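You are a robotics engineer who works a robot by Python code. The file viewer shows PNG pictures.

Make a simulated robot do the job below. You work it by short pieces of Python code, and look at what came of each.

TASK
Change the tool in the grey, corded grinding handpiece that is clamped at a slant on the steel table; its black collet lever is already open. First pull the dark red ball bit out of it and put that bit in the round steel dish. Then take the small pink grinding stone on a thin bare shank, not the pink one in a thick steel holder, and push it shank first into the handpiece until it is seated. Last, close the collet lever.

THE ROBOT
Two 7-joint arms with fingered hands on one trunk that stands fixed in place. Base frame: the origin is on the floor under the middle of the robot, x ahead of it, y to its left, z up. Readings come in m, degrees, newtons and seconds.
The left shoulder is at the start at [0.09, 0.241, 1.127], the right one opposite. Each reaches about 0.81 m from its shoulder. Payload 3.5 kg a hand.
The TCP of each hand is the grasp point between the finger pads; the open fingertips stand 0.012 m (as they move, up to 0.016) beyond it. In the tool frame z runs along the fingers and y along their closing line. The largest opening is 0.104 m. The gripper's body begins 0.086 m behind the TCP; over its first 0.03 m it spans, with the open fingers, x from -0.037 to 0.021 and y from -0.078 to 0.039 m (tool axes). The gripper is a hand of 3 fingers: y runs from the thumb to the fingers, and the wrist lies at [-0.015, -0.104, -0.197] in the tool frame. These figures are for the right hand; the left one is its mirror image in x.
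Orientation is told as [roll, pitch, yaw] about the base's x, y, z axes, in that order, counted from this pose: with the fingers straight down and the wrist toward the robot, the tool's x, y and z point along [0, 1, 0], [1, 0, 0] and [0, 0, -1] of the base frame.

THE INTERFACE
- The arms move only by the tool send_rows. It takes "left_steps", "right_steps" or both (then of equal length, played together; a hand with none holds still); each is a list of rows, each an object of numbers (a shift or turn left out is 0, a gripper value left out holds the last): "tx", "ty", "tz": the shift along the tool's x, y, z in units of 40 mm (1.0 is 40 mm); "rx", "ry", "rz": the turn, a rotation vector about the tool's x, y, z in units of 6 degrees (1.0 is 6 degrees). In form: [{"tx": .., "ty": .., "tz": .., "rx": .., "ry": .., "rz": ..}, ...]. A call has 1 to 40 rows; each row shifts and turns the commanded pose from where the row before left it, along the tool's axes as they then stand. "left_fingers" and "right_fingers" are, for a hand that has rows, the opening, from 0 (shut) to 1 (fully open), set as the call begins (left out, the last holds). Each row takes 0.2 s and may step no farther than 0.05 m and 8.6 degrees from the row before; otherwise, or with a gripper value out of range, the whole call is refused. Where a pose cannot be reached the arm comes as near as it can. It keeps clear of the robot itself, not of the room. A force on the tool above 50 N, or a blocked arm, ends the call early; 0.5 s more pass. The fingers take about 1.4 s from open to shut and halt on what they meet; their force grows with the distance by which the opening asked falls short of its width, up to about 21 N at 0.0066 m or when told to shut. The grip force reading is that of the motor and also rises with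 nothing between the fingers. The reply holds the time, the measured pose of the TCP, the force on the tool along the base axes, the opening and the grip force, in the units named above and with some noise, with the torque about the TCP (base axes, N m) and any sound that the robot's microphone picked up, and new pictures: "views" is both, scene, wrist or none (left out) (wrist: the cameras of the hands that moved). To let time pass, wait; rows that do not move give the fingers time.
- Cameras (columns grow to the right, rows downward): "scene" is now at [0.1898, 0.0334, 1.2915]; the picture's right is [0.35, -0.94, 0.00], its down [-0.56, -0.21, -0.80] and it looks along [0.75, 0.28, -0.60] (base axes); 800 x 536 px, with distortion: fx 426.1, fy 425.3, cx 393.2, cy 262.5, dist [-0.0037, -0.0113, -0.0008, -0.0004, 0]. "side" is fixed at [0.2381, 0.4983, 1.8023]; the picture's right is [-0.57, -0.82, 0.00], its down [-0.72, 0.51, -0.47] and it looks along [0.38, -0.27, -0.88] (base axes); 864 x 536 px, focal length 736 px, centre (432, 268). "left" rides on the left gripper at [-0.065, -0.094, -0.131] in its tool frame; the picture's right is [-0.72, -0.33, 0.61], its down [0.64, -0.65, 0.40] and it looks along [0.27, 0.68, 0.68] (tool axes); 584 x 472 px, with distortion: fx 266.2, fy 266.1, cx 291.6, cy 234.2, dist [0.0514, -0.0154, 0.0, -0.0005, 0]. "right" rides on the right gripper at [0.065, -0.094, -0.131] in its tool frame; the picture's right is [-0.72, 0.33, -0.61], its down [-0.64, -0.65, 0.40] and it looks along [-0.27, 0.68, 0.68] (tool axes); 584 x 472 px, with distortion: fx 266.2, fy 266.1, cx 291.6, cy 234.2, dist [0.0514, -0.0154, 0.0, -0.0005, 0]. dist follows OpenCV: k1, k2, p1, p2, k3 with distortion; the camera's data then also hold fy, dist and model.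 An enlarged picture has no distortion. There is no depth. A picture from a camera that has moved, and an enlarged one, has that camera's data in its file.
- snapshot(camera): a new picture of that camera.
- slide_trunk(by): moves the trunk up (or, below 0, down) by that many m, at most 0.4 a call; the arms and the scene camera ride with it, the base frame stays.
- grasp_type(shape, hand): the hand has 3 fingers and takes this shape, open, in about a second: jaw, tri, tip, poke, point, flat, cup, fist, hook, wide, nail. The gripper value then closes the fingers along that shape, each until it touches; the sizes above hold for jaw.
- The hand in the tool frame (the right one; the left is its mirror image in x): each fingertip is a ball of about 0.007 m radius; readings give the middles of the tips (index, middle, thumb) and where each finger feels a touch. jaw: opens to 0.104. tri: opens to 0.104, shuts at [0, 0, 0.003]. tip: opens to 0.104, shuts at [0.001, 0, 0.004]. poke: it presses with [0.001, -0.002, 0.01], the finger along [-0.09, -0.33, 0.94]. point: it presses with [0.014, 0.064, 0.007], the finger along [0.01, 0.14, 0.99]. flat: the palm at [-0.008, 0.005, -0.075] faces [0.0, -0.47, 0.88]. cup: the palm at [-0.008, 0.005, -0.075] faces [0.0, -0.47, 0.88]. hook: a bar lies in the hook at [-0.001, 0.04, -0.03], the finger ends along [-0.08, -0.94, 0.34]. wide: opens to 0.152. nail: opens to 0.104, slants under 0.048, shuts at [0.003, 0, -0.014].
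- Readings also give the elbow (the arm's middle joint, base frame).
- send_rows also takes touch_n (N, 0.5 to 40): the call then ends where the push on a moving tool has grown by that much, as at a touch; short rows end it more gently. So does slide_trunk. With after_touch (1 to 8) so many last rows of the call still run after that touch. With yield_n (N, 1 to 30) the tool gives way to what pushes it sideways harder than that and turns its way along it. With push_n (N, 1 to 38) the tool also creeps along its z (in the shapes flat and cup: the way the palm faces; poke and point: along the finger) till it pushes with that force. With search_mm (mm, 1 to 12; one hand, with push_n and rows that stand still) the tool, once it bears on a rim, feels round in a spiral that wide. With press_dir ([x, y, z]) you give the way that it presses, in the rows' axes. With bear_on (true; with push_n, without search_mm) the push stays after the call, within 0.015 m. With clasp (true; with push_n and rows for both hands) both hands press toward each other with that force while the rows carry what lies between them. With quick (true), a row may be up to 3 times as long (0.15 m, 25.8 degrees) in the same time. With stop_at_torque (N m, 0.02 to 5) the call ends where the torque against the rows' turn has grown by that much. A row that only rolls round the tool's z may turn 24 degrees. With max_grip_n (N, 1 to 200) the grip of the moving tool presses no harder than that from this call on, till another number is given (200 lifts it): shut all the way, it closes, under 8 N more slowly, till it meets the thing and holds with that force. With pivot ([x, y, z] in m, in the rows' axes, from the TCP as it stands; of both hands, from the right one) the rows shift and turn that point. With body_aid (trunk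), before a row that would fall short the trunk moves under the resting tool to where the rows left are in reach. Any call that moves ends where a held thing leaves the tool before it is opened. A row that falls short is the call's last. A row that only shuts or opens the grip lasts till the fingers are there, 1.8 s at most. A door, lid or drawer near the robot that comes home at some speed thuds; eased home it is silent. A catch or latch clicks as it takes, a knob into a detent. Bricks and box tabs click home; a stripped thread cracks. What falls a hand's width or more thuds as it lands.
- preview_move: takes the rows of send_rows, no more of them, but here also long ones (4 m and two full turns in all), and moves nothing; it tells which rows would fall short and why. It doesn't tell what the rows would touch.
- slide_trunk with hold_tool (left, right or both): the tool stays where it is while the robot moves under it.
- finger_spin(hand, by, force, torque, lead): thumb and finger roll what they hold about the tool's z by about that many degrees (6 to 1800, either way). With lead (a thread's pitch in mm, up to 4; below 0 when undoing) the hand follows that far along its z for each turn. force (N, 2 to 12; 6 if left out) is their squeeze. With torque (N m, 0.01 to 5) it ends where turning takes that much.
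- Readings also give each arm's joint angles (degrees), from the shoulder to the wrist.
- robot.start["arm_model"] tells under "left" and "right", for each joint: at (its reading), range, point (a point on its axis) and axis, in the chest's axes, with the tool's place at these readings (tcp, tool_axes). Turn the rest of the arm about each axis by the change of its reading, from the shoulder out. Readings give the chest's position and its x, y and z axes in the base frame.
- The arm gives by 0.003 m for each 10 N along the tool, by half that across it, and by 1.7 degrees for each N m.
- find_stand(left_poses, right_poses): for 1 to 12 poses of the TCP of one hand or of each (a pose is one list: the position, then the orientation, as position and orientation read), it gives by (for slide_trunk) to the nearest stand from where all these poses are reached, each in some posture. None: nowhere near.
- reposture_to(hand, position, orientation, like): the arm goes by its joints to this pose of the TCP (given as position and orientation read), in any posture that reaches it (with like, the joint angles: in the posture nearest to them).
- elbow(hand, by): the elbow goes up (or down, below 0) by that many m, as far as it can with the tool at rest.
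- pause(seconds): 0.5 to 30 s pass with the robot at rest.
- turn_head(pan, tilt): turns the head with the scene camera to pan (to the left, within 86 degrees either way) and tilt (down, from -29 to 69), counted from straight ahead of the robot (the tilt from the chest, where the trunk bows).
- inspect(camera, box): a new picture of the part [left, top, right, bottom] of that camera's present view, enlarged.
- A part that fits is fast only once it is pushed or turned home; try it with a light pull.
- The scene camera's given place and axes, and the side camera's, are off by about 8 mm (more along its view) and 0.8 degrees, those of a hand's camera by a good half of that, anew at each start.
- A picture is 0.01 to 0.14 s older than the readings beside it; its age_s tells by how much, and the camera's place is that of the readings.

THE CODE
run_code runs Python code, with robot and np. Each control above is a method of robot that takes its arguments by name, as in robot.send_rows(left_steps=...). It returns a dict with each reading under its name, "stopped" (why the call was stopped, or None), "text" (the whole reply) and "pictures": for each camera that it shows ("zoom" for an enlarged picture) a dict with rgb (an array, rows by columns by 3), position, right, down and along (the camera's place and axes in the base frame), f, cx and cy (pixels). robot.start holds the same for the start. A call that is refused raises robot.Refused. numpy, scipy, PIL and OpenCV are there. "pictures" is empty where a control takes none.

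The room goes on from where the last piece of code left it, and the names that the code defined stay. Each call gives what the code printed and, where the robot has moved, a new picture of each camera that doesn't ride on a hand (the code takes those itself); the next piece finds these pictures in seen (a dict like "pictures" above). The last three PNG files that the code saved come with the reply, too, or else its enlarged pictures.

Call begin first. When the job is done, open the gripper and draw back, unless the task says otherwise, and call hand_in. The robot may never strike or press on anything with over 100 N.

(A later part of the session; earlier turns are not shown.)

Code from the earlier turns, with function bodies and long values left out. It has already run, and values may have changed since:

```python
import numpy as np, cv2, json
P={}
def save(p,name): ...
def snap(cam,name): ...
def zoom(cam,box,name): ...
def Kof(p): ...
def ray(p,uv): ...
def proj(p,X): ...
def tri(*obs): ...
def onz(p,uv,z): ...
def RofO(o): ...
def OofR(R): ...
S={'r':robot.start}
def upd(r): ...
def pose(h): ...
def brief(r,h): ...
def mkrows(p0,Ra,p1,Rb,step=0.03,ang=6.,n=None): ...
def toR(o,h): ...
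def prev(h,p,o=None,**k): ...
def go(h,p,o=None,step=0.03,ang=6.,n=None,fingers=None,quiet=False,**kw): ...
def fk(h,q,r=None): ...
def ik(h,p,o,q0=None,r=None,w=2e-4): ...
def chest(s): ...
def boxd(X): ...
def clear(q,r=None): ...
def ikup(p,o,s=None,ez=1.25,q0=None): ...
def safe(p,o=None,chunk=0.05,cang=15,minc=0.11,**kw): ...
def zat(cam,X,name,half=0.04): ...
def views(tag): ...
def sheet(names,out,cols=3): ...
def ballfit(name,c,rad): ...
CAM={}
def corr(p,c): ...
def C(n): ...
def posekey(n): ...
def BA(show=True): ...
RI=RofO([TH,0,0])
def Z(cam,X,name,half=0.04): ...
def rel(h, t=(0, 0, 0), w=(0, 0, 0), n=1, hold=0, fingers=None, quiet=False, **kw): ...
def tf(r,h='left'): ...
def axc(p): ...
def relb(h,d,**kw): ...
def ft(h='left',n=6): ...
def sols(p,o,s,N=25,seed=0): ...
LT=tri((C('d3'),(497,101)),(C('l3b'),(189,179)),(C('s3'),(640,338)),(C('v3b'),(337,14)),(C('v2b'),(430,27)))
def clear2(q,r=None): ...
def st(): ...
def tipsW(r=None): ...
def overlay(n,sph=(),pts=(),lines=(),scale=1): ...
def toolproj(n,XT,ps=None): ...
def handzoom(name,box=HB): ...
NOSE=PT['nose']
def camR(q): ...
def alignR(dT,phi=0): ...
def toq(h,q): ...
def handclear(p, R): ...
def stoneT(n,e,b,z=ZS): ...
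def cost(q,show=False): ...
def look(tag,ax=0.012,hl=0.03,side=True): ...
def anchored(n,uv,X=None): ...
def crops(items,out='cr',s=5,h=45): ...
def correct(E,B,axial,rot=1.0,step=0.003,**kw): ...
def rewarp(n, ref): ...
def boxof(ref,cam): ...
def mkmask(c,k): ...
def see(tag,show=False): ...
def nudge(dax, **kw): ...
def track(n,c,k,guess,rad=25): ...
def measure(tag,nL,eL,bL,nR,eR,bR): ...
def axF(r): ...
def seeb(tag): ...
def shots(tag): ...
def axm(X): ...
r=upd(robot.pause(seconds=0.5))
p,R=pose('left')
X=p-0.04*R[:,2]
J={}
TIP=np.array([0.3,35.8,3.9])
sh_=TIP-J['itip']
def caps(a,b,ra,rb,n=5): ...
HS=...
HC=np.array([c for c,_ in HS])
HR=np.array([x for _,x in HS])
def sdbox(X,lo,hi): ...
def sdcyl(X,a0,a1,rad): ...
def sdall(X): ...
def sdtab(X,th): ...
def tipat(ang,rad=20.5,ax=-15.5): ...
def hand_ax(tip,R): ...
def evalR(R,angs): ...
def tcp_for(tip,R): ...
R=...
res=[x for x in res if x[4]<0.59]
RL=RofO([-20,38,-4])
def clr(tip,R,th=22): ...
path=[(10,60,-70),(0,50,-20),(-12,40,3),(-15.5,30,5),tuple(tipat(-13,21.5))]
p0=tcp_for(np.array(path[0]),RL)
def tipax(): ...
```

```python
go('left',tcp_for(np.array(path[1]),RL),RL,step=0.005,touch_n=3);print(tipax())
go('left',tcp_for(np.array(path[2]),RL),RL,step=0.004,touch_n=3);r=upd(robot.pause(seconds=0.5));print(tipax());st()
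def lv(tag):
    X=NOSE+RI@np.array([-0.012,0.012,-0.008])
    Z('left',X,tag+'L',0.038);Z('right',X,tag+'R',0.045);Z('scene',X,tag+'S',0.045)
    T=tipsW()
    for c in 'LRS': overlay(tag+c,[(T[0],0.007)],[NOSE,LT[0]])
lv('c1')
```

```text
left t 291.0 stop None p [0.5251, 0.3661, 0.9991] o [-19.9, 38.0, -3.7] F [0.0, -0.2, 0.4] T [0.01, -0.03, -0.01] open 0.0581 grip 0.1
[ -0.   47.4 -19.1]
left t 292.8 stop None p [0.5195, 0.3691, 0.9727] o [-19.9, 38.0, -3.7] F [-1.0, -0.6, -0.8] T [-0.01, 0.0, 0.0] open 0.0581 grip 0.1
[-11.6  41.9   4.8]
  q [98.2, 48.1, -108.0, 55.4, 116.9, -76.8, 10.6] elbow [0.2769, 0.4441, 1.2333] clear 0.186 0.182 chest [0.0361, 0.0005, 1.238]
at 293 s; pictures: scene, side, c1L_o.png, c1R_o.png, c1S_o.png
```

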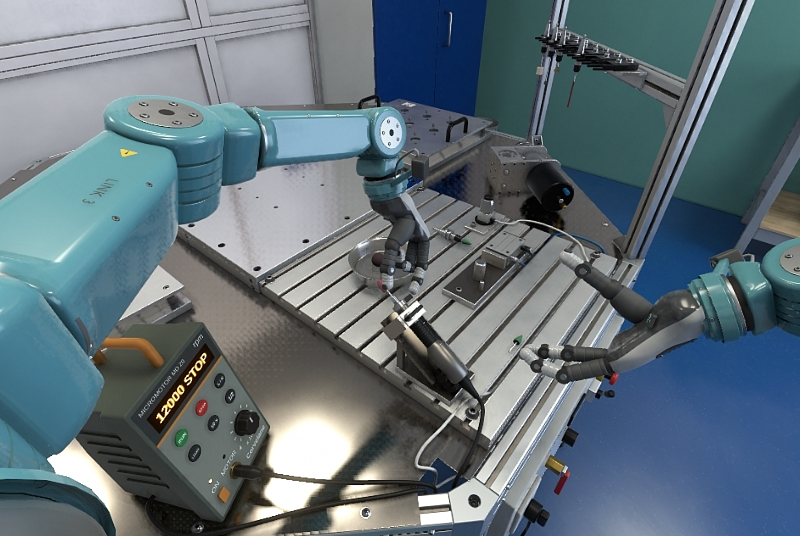

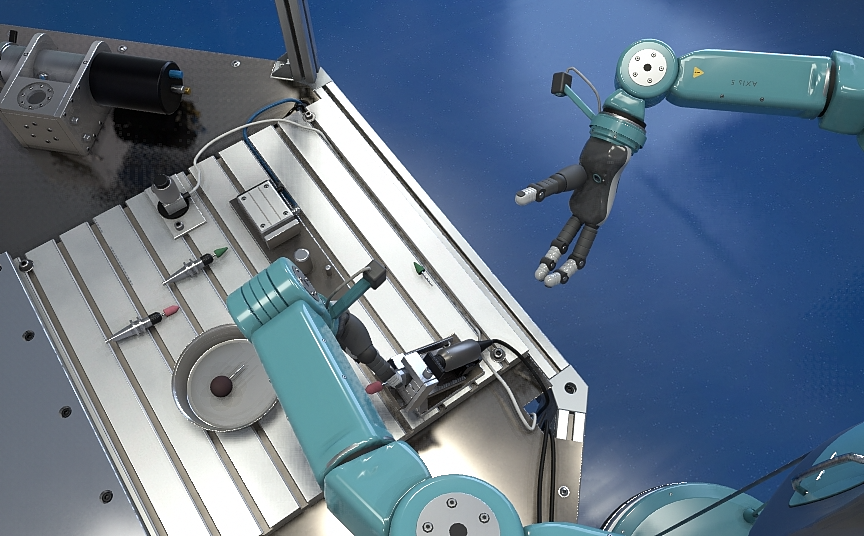

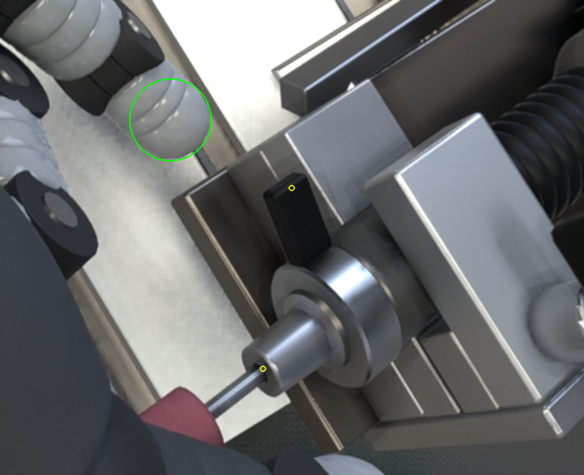

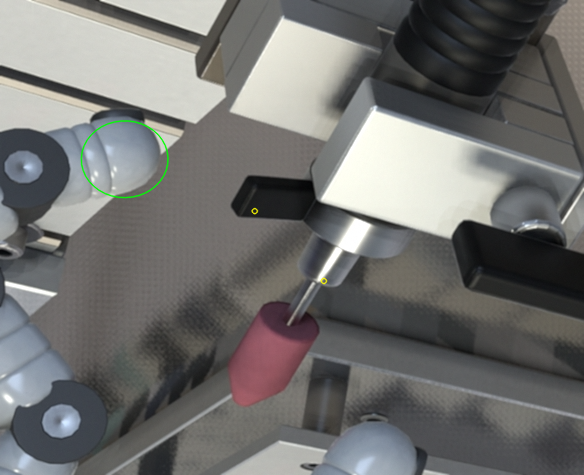

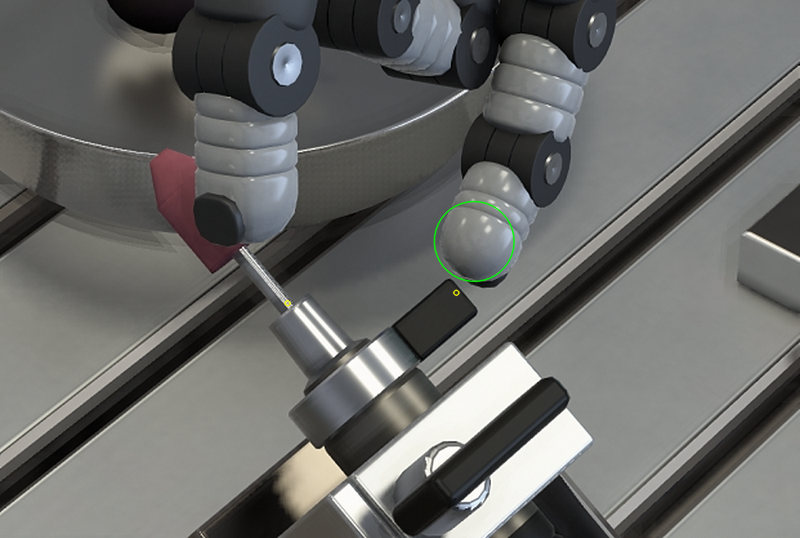

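```python
cmd=np.array([-11.8,41.0,4.0])
def tipto(t,n=1,hold=3,**kw):
    global cmd
    r=nudge(np.array(t)-cmd,n=n,hold=hold,quiet=True,**kw);cmd=np.array(t,float);return r
def rep(r):
    F=axF(r);t=tipax();a=np.arctan2(-t[2],t[1]);Ft=-F[1]*np.sin(a)-F[2]*np.cos(a);Fr=F[1]*np.cos(a)-F[2]*np.sin(a)
    print('cmd',cmd.round(1),'tip',t,'ang',round(np.degrees(a)),'rad',round(np.hypot(t[1],t[2]),1),'Fax,Frad,Ftan',np.round([F[0],Fr,Ft],1),r.get('heard'),r['stopped'],r.get('left_touch'));return F,Ft
rep(tipto((-15.5,31,5),n=4))
rep(tipto((-15.5,25,5.2),n=3))
F,Ft=rep(tipto(tipat(-13,22),n=2))
if np.linalg.norm(F)<1.5:
    for a in range(-8,20,5):
        r=tipto(tipat(a,21.5));F,Ft=rep(r)
        if np.linalg.norm(F)>3.5 or r['stopped']:break
lv('c2')
```

```text
cmd [-15.5  31.    5. ] tip [-16.7  30.7   5.7] ang -11 rad 31.2 Fax,Frad,Ftan [-0.2  0.   0.2] None None None
cmd [-15.5  25.    5.2] tip [-17.   25.8   5. ] ang -11 rad 26.3 Fax,Frad,Ftan [-0.4 -0.2  0.1] None None None
cmd [-15.5  21.4   4.9] tip [-17.   21.9   5.1] ang -13 rad 22.5 Fax,Frad,Ftan [ 0.2  0.2 -0.1] None None None
cmd [-15.5  21.3   3. ] tip [-15.4  20.5   3.4] ang -9 rad 20.8 Fax,Frad,Ftan [0.  0.1 0.4] None None None
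cmd [-15.5  21.5   1.1] tip [-16.3  22.3   1.4] ang -4 rad 22.3 Fax,Frad,Ftan [-0.4 -0.  -0.1] None None None
cmd [-15.5  21.5  -0.8] tip [-16.   20.7  -0.5] ang 1 rad 20.7 Fax,Frad,Ftan [-0.3 -0.5 -1.5] None None [[-0.0039, 0.0331, 0.0006], None, None]
cmd [-15.5  21.3  -2.6] tip [-14.9  21.1  -3.3] ang 9 rad 21.4 Fax,Frad,Ftan [-0.2  0.2 -0.9] None None [[-0.0044, 0.0302, 0.0031], None, None]
cmd [-15.5  21.   -4.5] tip [-16.2  19.6  -3.5] ang 10 rad 19.9 Fax,Frad,Ftan [ 0.3 -0.3 -0.2] None None None
cmd [-15.5  20.6  -6.3] tip [-16.9  19.7  -7.4] ang 21 rad 21.0 Fax,Frad,Ftan [-0.3 -0.3 -0.4] None None [[-0.0033, 0.0305, 0.0042], None, None]
at 303 s; pictures: scene, side, c2L_o.png, c2R_o.png, c2S_o.png
```

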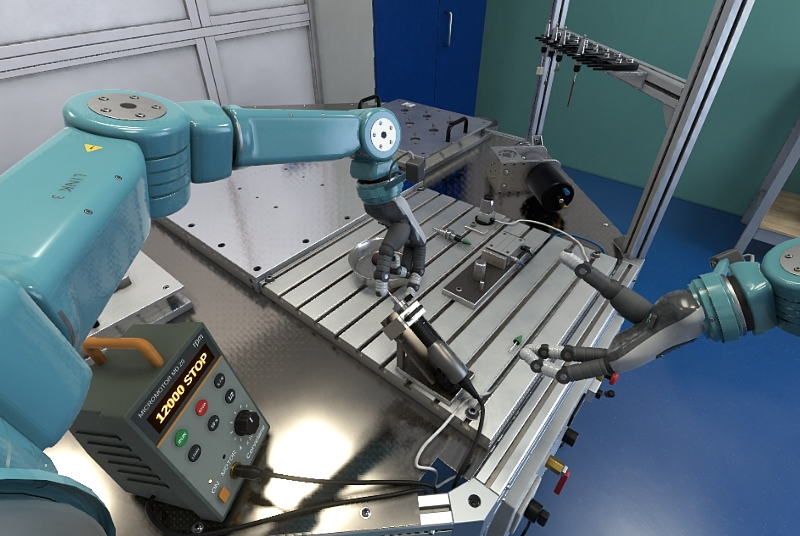

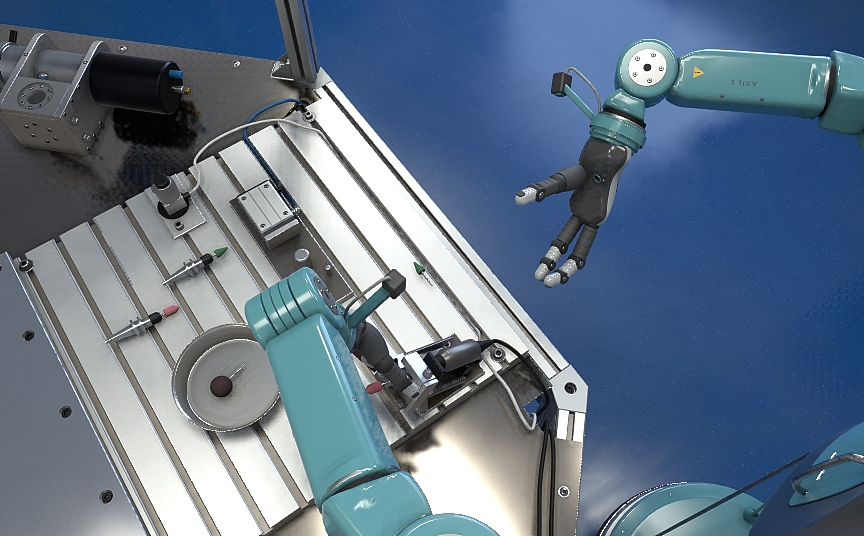

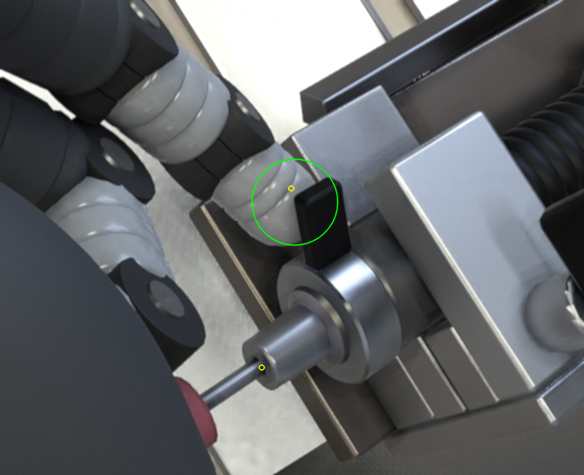

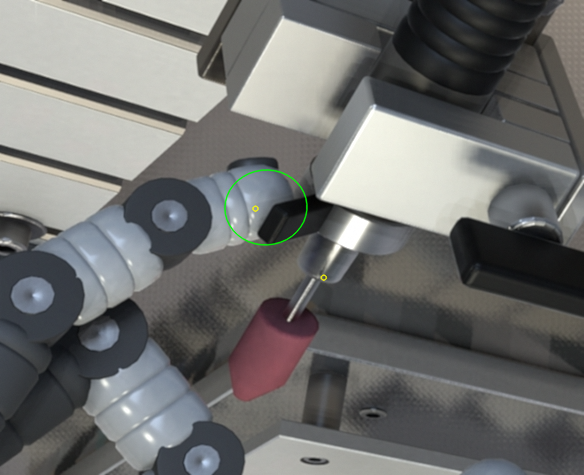

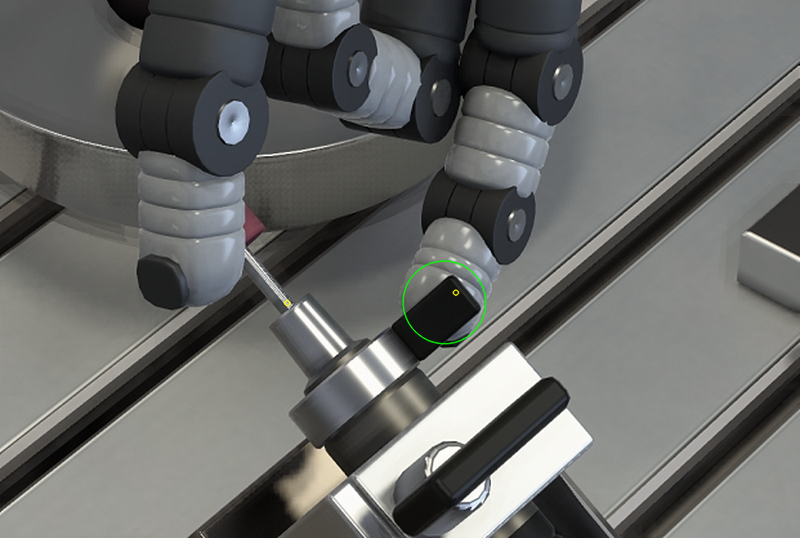

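```python
for a in range(22,95,5):
    r=tipto(tipat(a,21.5,-15.0));F,Ft=rep(r)
    if np.linalg.norm(F)>3.5 or r['stopped'] or r.get('heard'):break
lv('c3')
```

```text
cmd [-15.   19.9  -8.1] tip [-15.6  19.7  -9.4] ang 26 rad 21.8 Fax,Frad,Ftan [-0.1  0.3 -0.5] None None [[-0.0029, 0.0299, 0.0039], None, None]
cmd [-15.   19.2  -9.8] tip [-13.8  19.5  -9.6] ang 26 rad 21.7 Fax,Frad,Ftan [-0.3  0.2 -0.2] None None [[-0.0022, 0.0298, 0.005], None, None]
cmd [-15.   18.2 -11.4] tip [-16.4  17.3 -10.9] ang 32 rad 20.4 Fax,Frad,Ftan [ 0.3 -0.1 -0.2] None None [[-0.0017, 0.03, 0.0049], None, None]
cmd [-15.   17.2 -12.9] tip [-14.9  17.3 -14.2] ang 39 rad 22.4 Fax,Frad,Ftan [-0.   0.2 -0.5] None None [[-0.0014, 0.0301, 0.0062], None, None]
cmd [-15.   16.  -14.4] tip [-15.   17.7 -15.3] ang 41 rad 23.4 Fax,Frad,Ftan [-0.1 -0.1 -0.7] None None [[-0.0016, 0.0301, 0.0063], None, None]
cmd [-15.   14.7 -15.7] tip [-15.1  15.2 -16.2] ang 47 rad 22.2 Fax,Frad,Ftan [ 0.   0.2 -0.4] None None [[-0.0004, 0.0297, 0.0061], None, None]
cmd [-15.   13.2 -16.9] tip [-15.2  13.9 -19.3] ang 54 rad 23.8 Fax,Frad,Ftan [ 0.   0.2 -0.4] None None [[-0.0002, 0.0299, 0.0076], None, None]
cmd [-15.   11.7 -18. ] tip [-16.6  13.2 -19.2] ang 55 rad 23.3 Fax,Frad,Ftan [ 0.2  0.2 -0.2] None None [[0.0007, 0.0303, 0.007], None, None]
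cmd [-15.   10.1 -19. ] tip [-17.   10.  -19.7] ang 63 rad 22.1 Fax,Frad,Ftan [ 0.  -0.1 -0.2] click None None
at 312 s; pictures: scene, side, c3L_o.png, c3R_o.png, c3S_o.png
```

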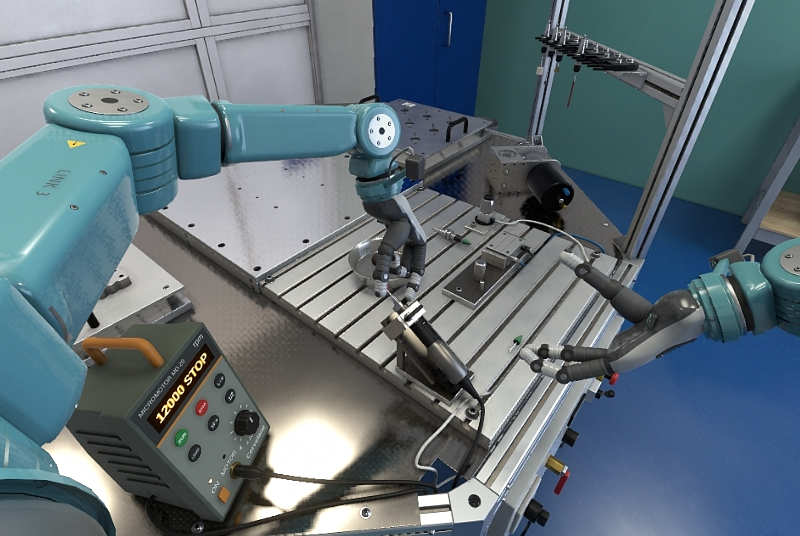

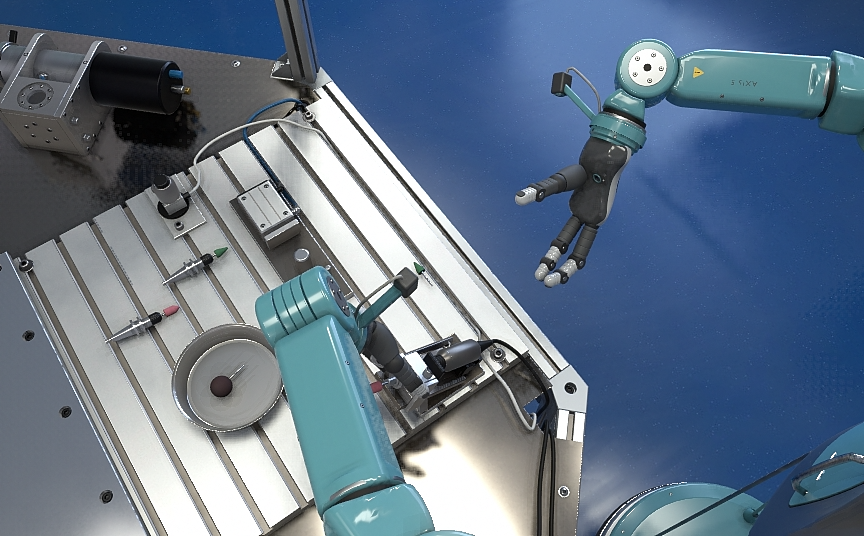

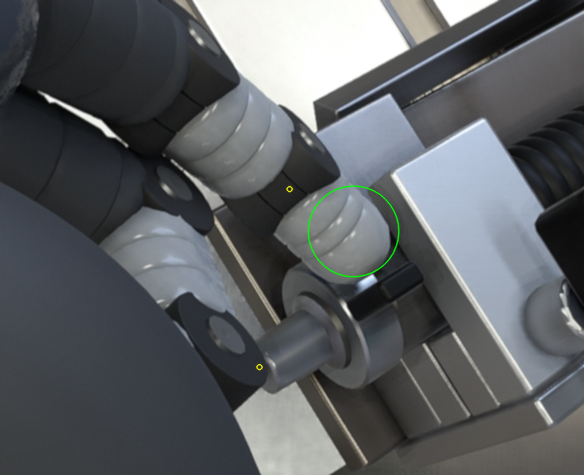

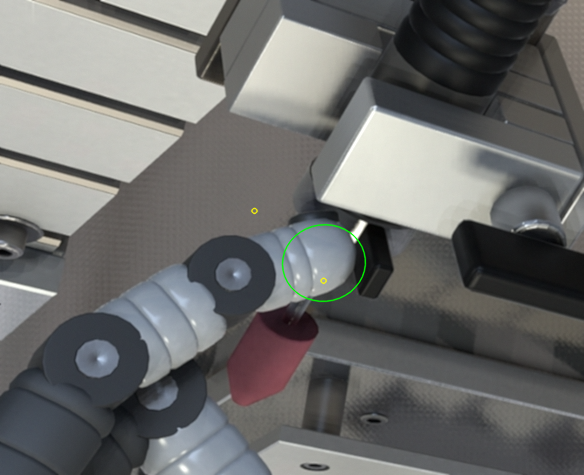

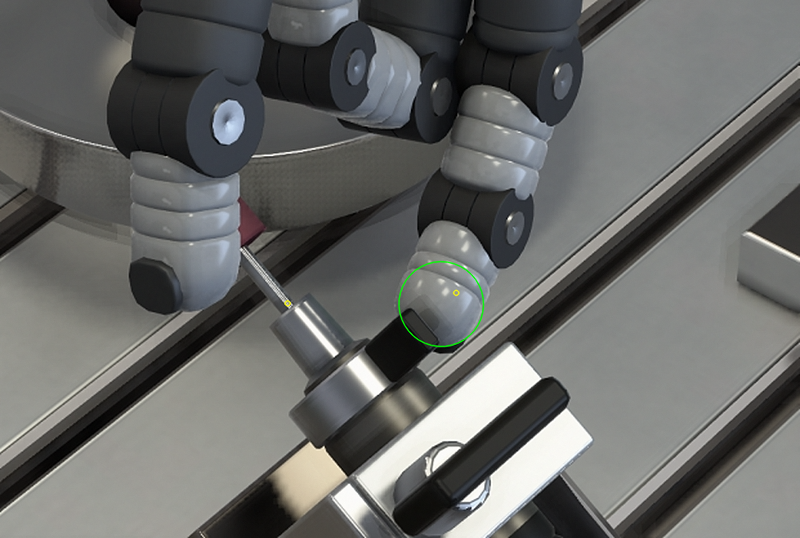

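```python
for a in range(66,100,4):
    r=tipto(tipat(a,21.3,-15.0),hold=4);F,Ft=rep(r)
    if np.linalg.norm(F)>3.5 or r['stopped']:break
lv('c4')
```

```text
cmd [-15.    8.7 -19.5] tip [-17.    7.6 -21.7] ang 71 rad 23.0 Fax,Frad,Ftan [-0.1 -0.  -0.1] None None None
cmd [-15.    7.3 -20. ] tip [-16.5   7.9 -21.4] ang 70 rad 22.8 Fax,Frad,Ftan [ 0.2  0.3 -0.7] None None [[0.0008, 0.0315, 0.0075], None, None]
cmd [-15.    5.9 -20.5] tip [-15.1   6.8 -21.3] ang 72 rad 22.4 Fax,Frad,Ftan [ 0.1  0.2 -1.4] None None [[0.0012, 0.0321, 0.0075], None, None]
cmd [-15.    4.4 -20.8] tip [-15.7   6.5 -21.8] ang 73 rad 22.7 Fax,Frad,Ftan [ 0.3  0.7 -3.2] None None [[0.0022, 0.0321, 0.0066], None, None]
cmd [-15.    3.  -21.1] tip [-15.7   6.  -21.9] ang 75 rad 22.7 Fax,Frad,Ftan [ 0.8  0.2 -4.3] None None [[0.0005, 0.0333, 0.0061], None, None]
at 318 s; pictures: scene, side, c4L_o.png, c4R_o.png, c4S_o.png
```

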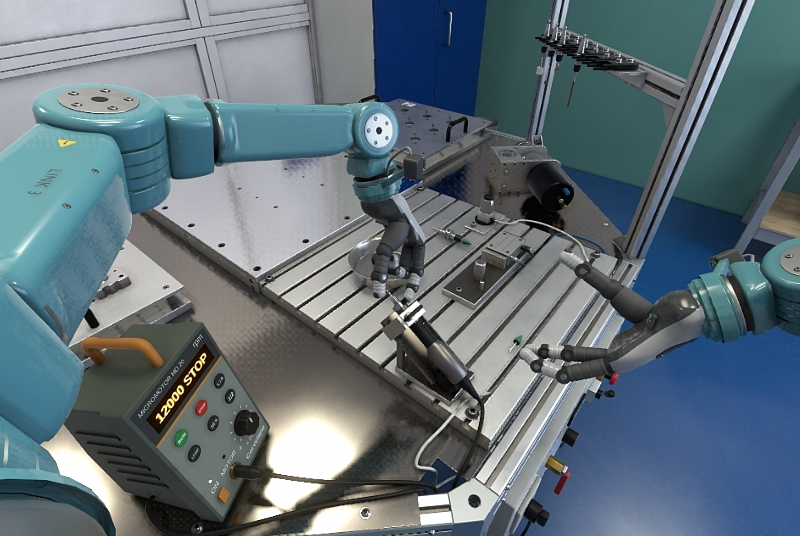

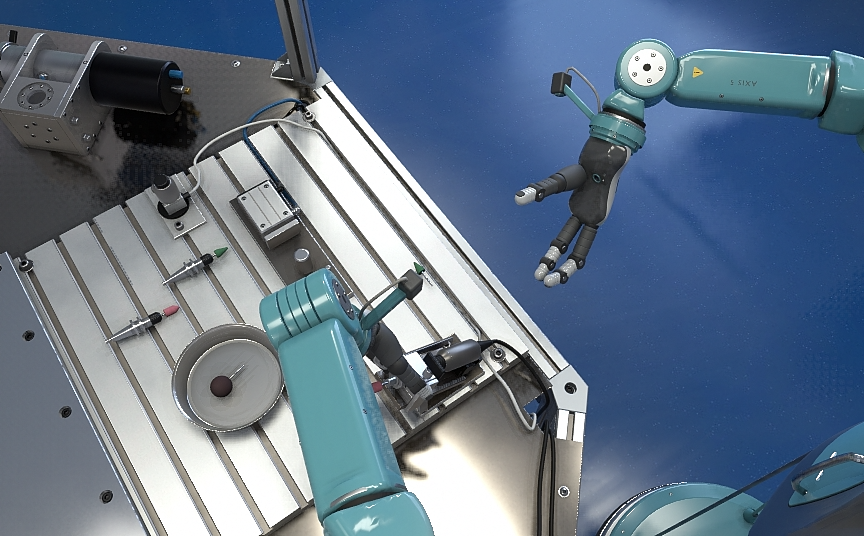

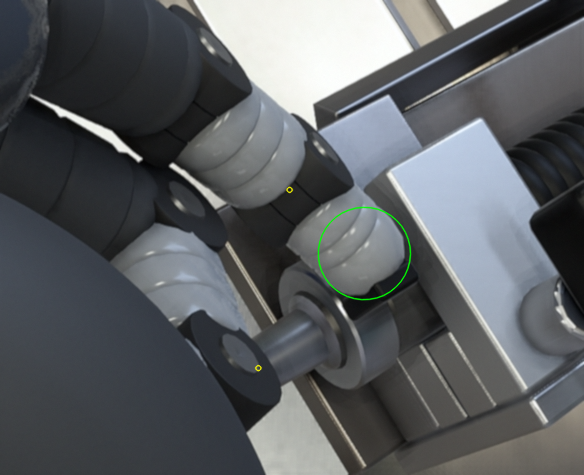

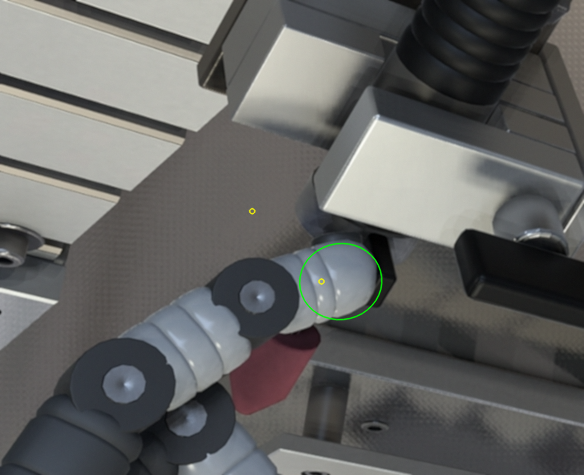

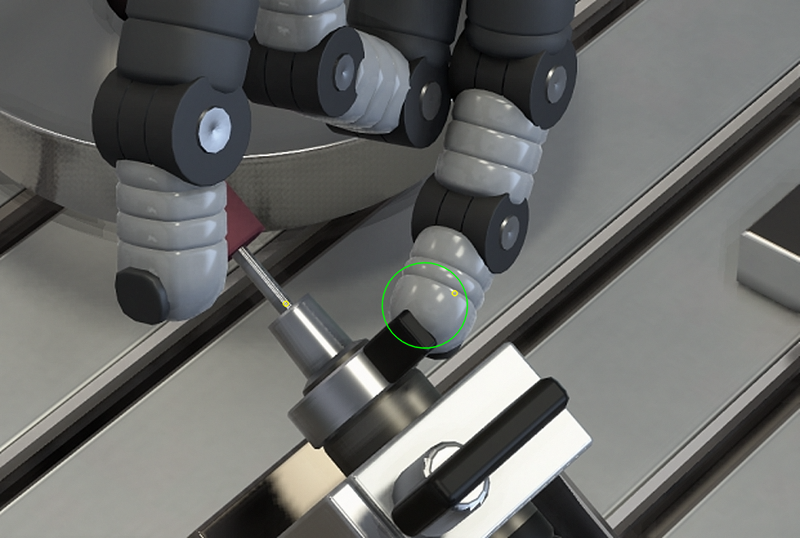

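```python
for t in [(-15,14,-22),(-8,28,-38),(5,40,-75)]: print(clr(t,RL,90))
rep(tipto((-15,14,-22),n=4))
rep(tipto((-8,28,-38),n=4,touch_n=3))
rep(tipto((5,40,-75),n=4))
r=upd(robot.pause(seconds=2));print(r.get('heard'))
X=NOSE+RI@np.array([-0.002,0.0,-0.008])
Z('left',X,'e1L',0.045);Z('right',X,'e1R',0.05);Z('scene',X,'e1S',0.045)
for c in 'LRS':save(P['e1'+c],'e1'+c)
```

```text
(5.0, 'tab')
(22.5, 'top')
(54.8, 'knob')
cmd [-15.  14. -22.] tip [-14.9  15.1 -21.8] ang 55 rad 26.5 Fax,Frad,Ftan [-0.2  0.1 -0.4] None None None
cmd [ -8.  28. -38.] tip [-10.   28.5 -39. ] ang 54 rad 48.3 Fax,Frad,Ftan [0.3 0.4 0.2] None None None
cmd [  5.  40. -75.] tip [  3.9  38.3 -75.3] ang 63 rad 84.5 Fax,Frad,Ftan [-0.  -0.1  0.1] None None None
None
at 324 s; pictures: scene, side, e1L.png, e1R.png, e1S.png
```

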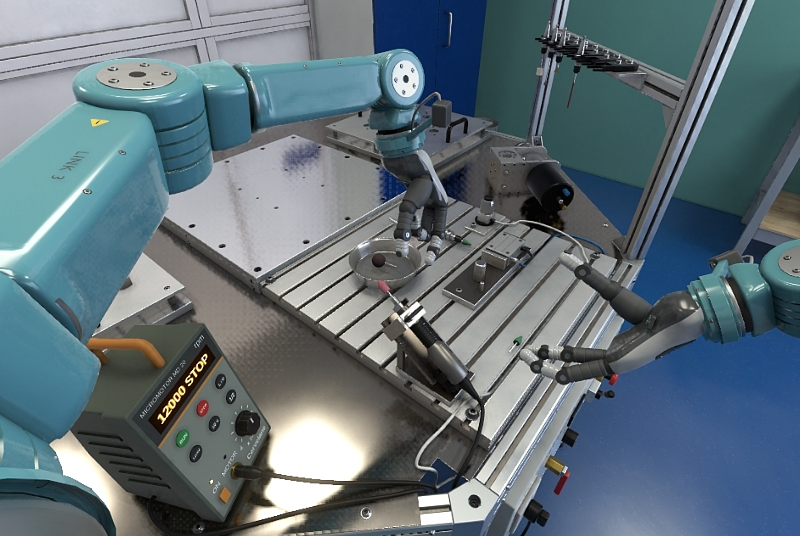

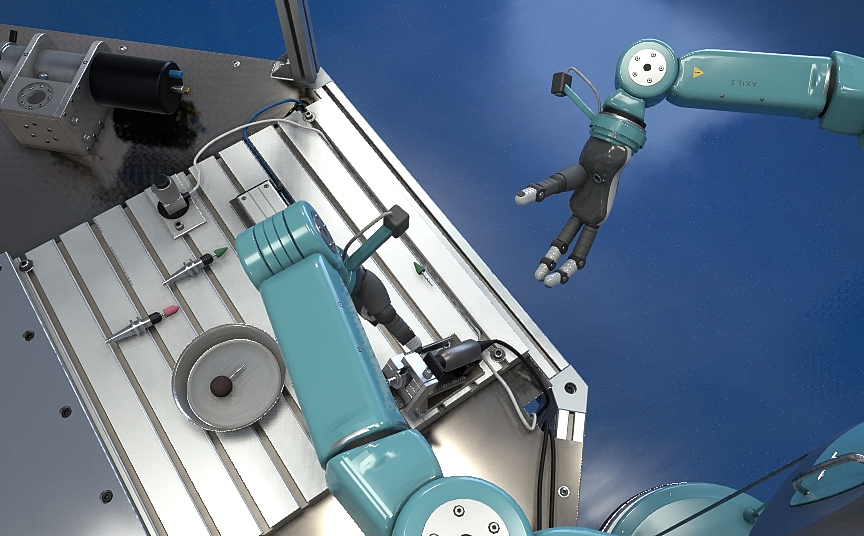

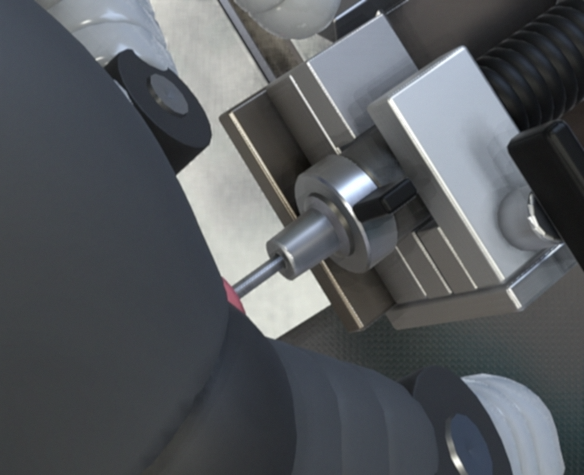

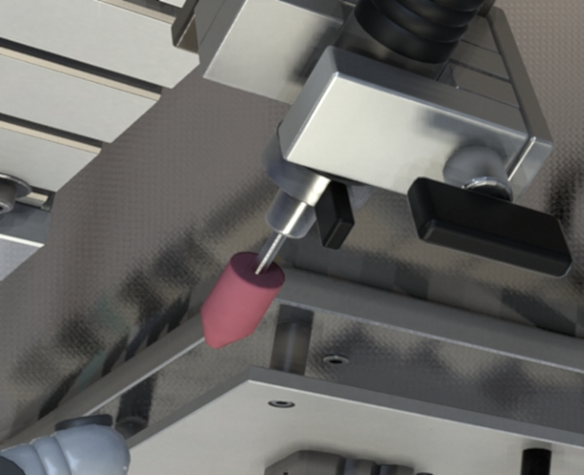

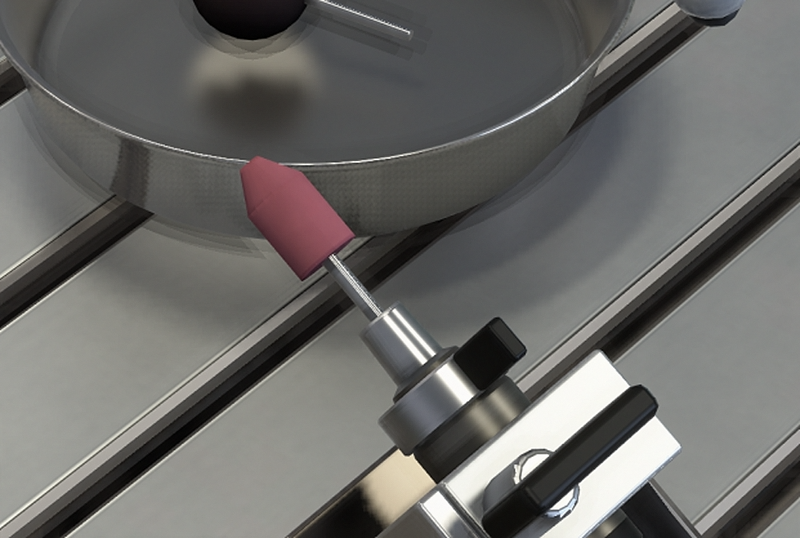

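```python
r=upd(robot.slide_trunk(by=0.10));brief(r,'left');brief(r,'right')
safe([0.42,0.50,1.20],[0,0,0])
r=upd(robot.grasp_type(shape='jaw',hand='left'));r=rel('left',hold=4,fingers=1.0,max_grip_n=200)
try: r=toq('right',[105,2,-95,45,-60,75,-58])
except robot.Refused as ex: print('refused',ex)
r=upd(robot.pause(seconds=2));print(r.get('heard'),r['left_opening'],r['right_opening']);st()
Z('scene',[0.57,0.42,0.90],'z1',0.14);Z('side',[0.56,0.42,0.90],'z2',0.14);Z('scene',[0.21,0.41,0.96],'z3',0.11)
for n in ['z1','z2','z3']:save(P[n],n)
```

```text
left t 326.1 stop None p [0.5179, 0.3395, 1.1474] o [-19.8, 37.7, -4.1] F [0.9, 0.4, -0.8] T [0.02, 0.0, 0.0] open 0.057 grip 0.1
right t 326.1 stop None p [0.5178, 0.152, 1.1603] o [-92.6, 61.7, -175.5] F [1.0, 0.7, 1.1] T [-0.02, -0.04, -0.06] open 0.1036 grip 0.1
left t 330.6 stop None p [0.4202, 0.499, 1.1983] o [-0.1, 0.2, -0.1] F [-0.6, -0.4, -0.4] T [0.0, -0.02, 0.0] open 0.057 grip 0.0
  q [58.7, 95.4, -47.7, 105.8, 87.5, -61.4, 13.1] elbow [0.0408, 0.5408, 1.358] clear 0.305 0.435 chest [0.0162, -0.0001, 1.3393]
left t 332.7 stop None p [0.4204, 0.4989, 1.1983] o [-0.1, 0.4, -0.2] F [0.0, -0.4, 0.2] T [0.02, 0.04, 0.0] open 0.0982 grip 0.0
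right t 334.0 stop None p [0.5721, 0.0786, 1.2546] o [15.8, 62.6, -67.9] F [0.4, -0.3, -0.6] T [-0.01, -0.01, -0.02] open 0.1036 grip 0.0
None 0.0982 0.1036
  q [58.8, 95.3, -47.9, 105.7, 87.4, -61.4, 13.1] elbow [0.0425, 0.5427, 1.3597] clear 0.306 0.435 chest [0.0159, 0.0001, 1.3404]
at 336 s; pictures: scene, side, z1.png, z2.png, z3.png
```

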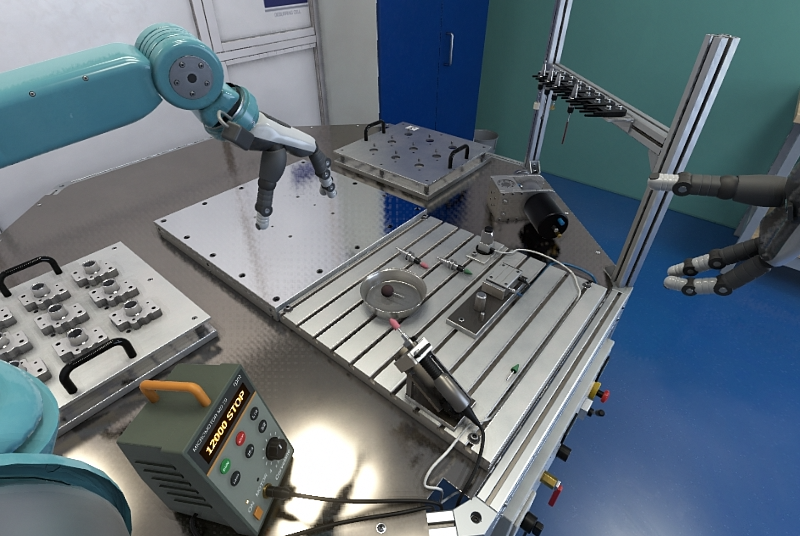

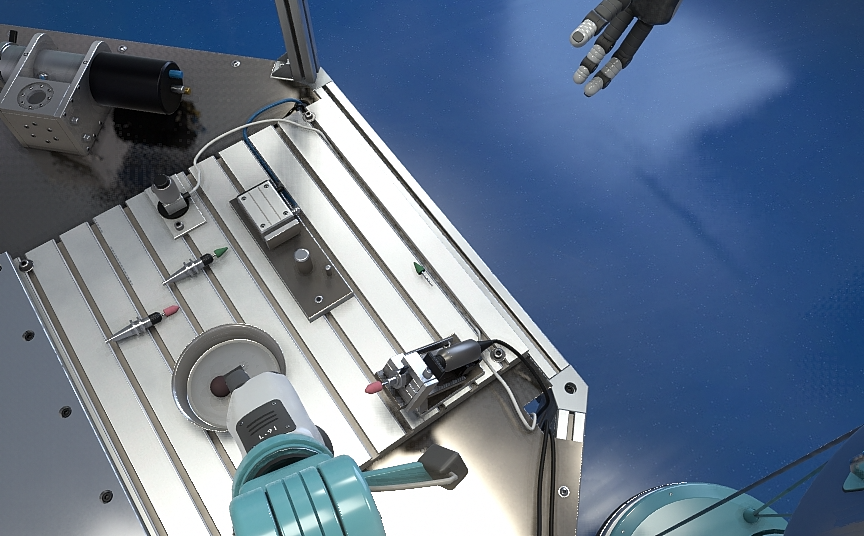

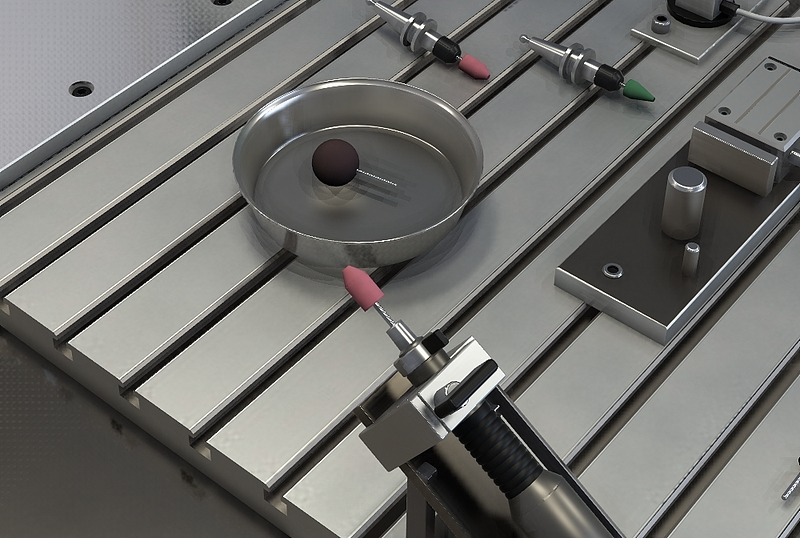

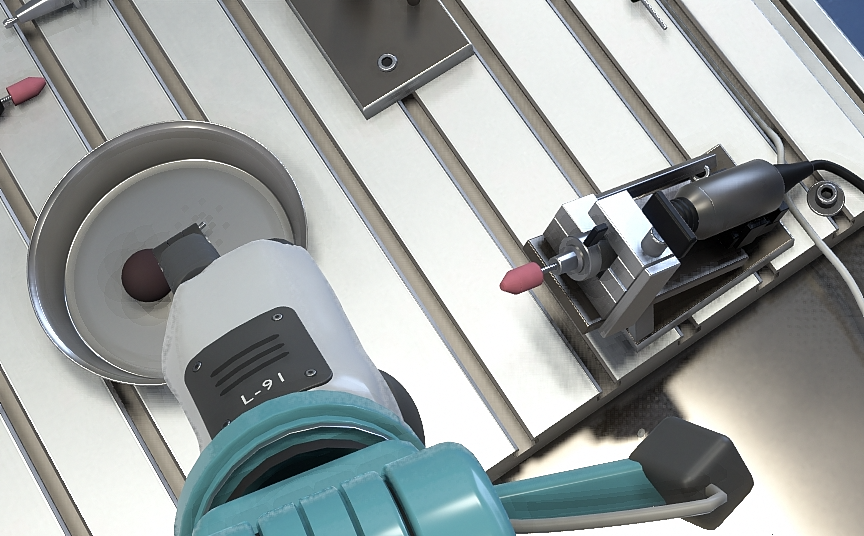

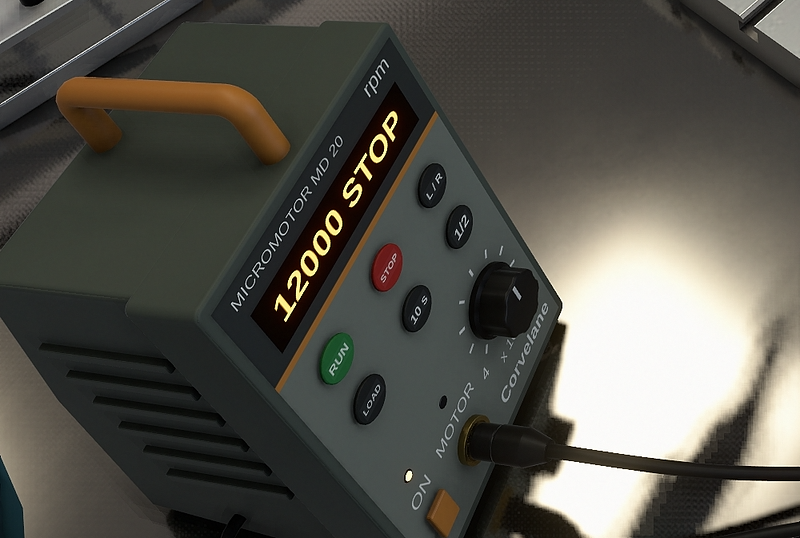

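Request:
hand_in()

```text
Handed in.
```

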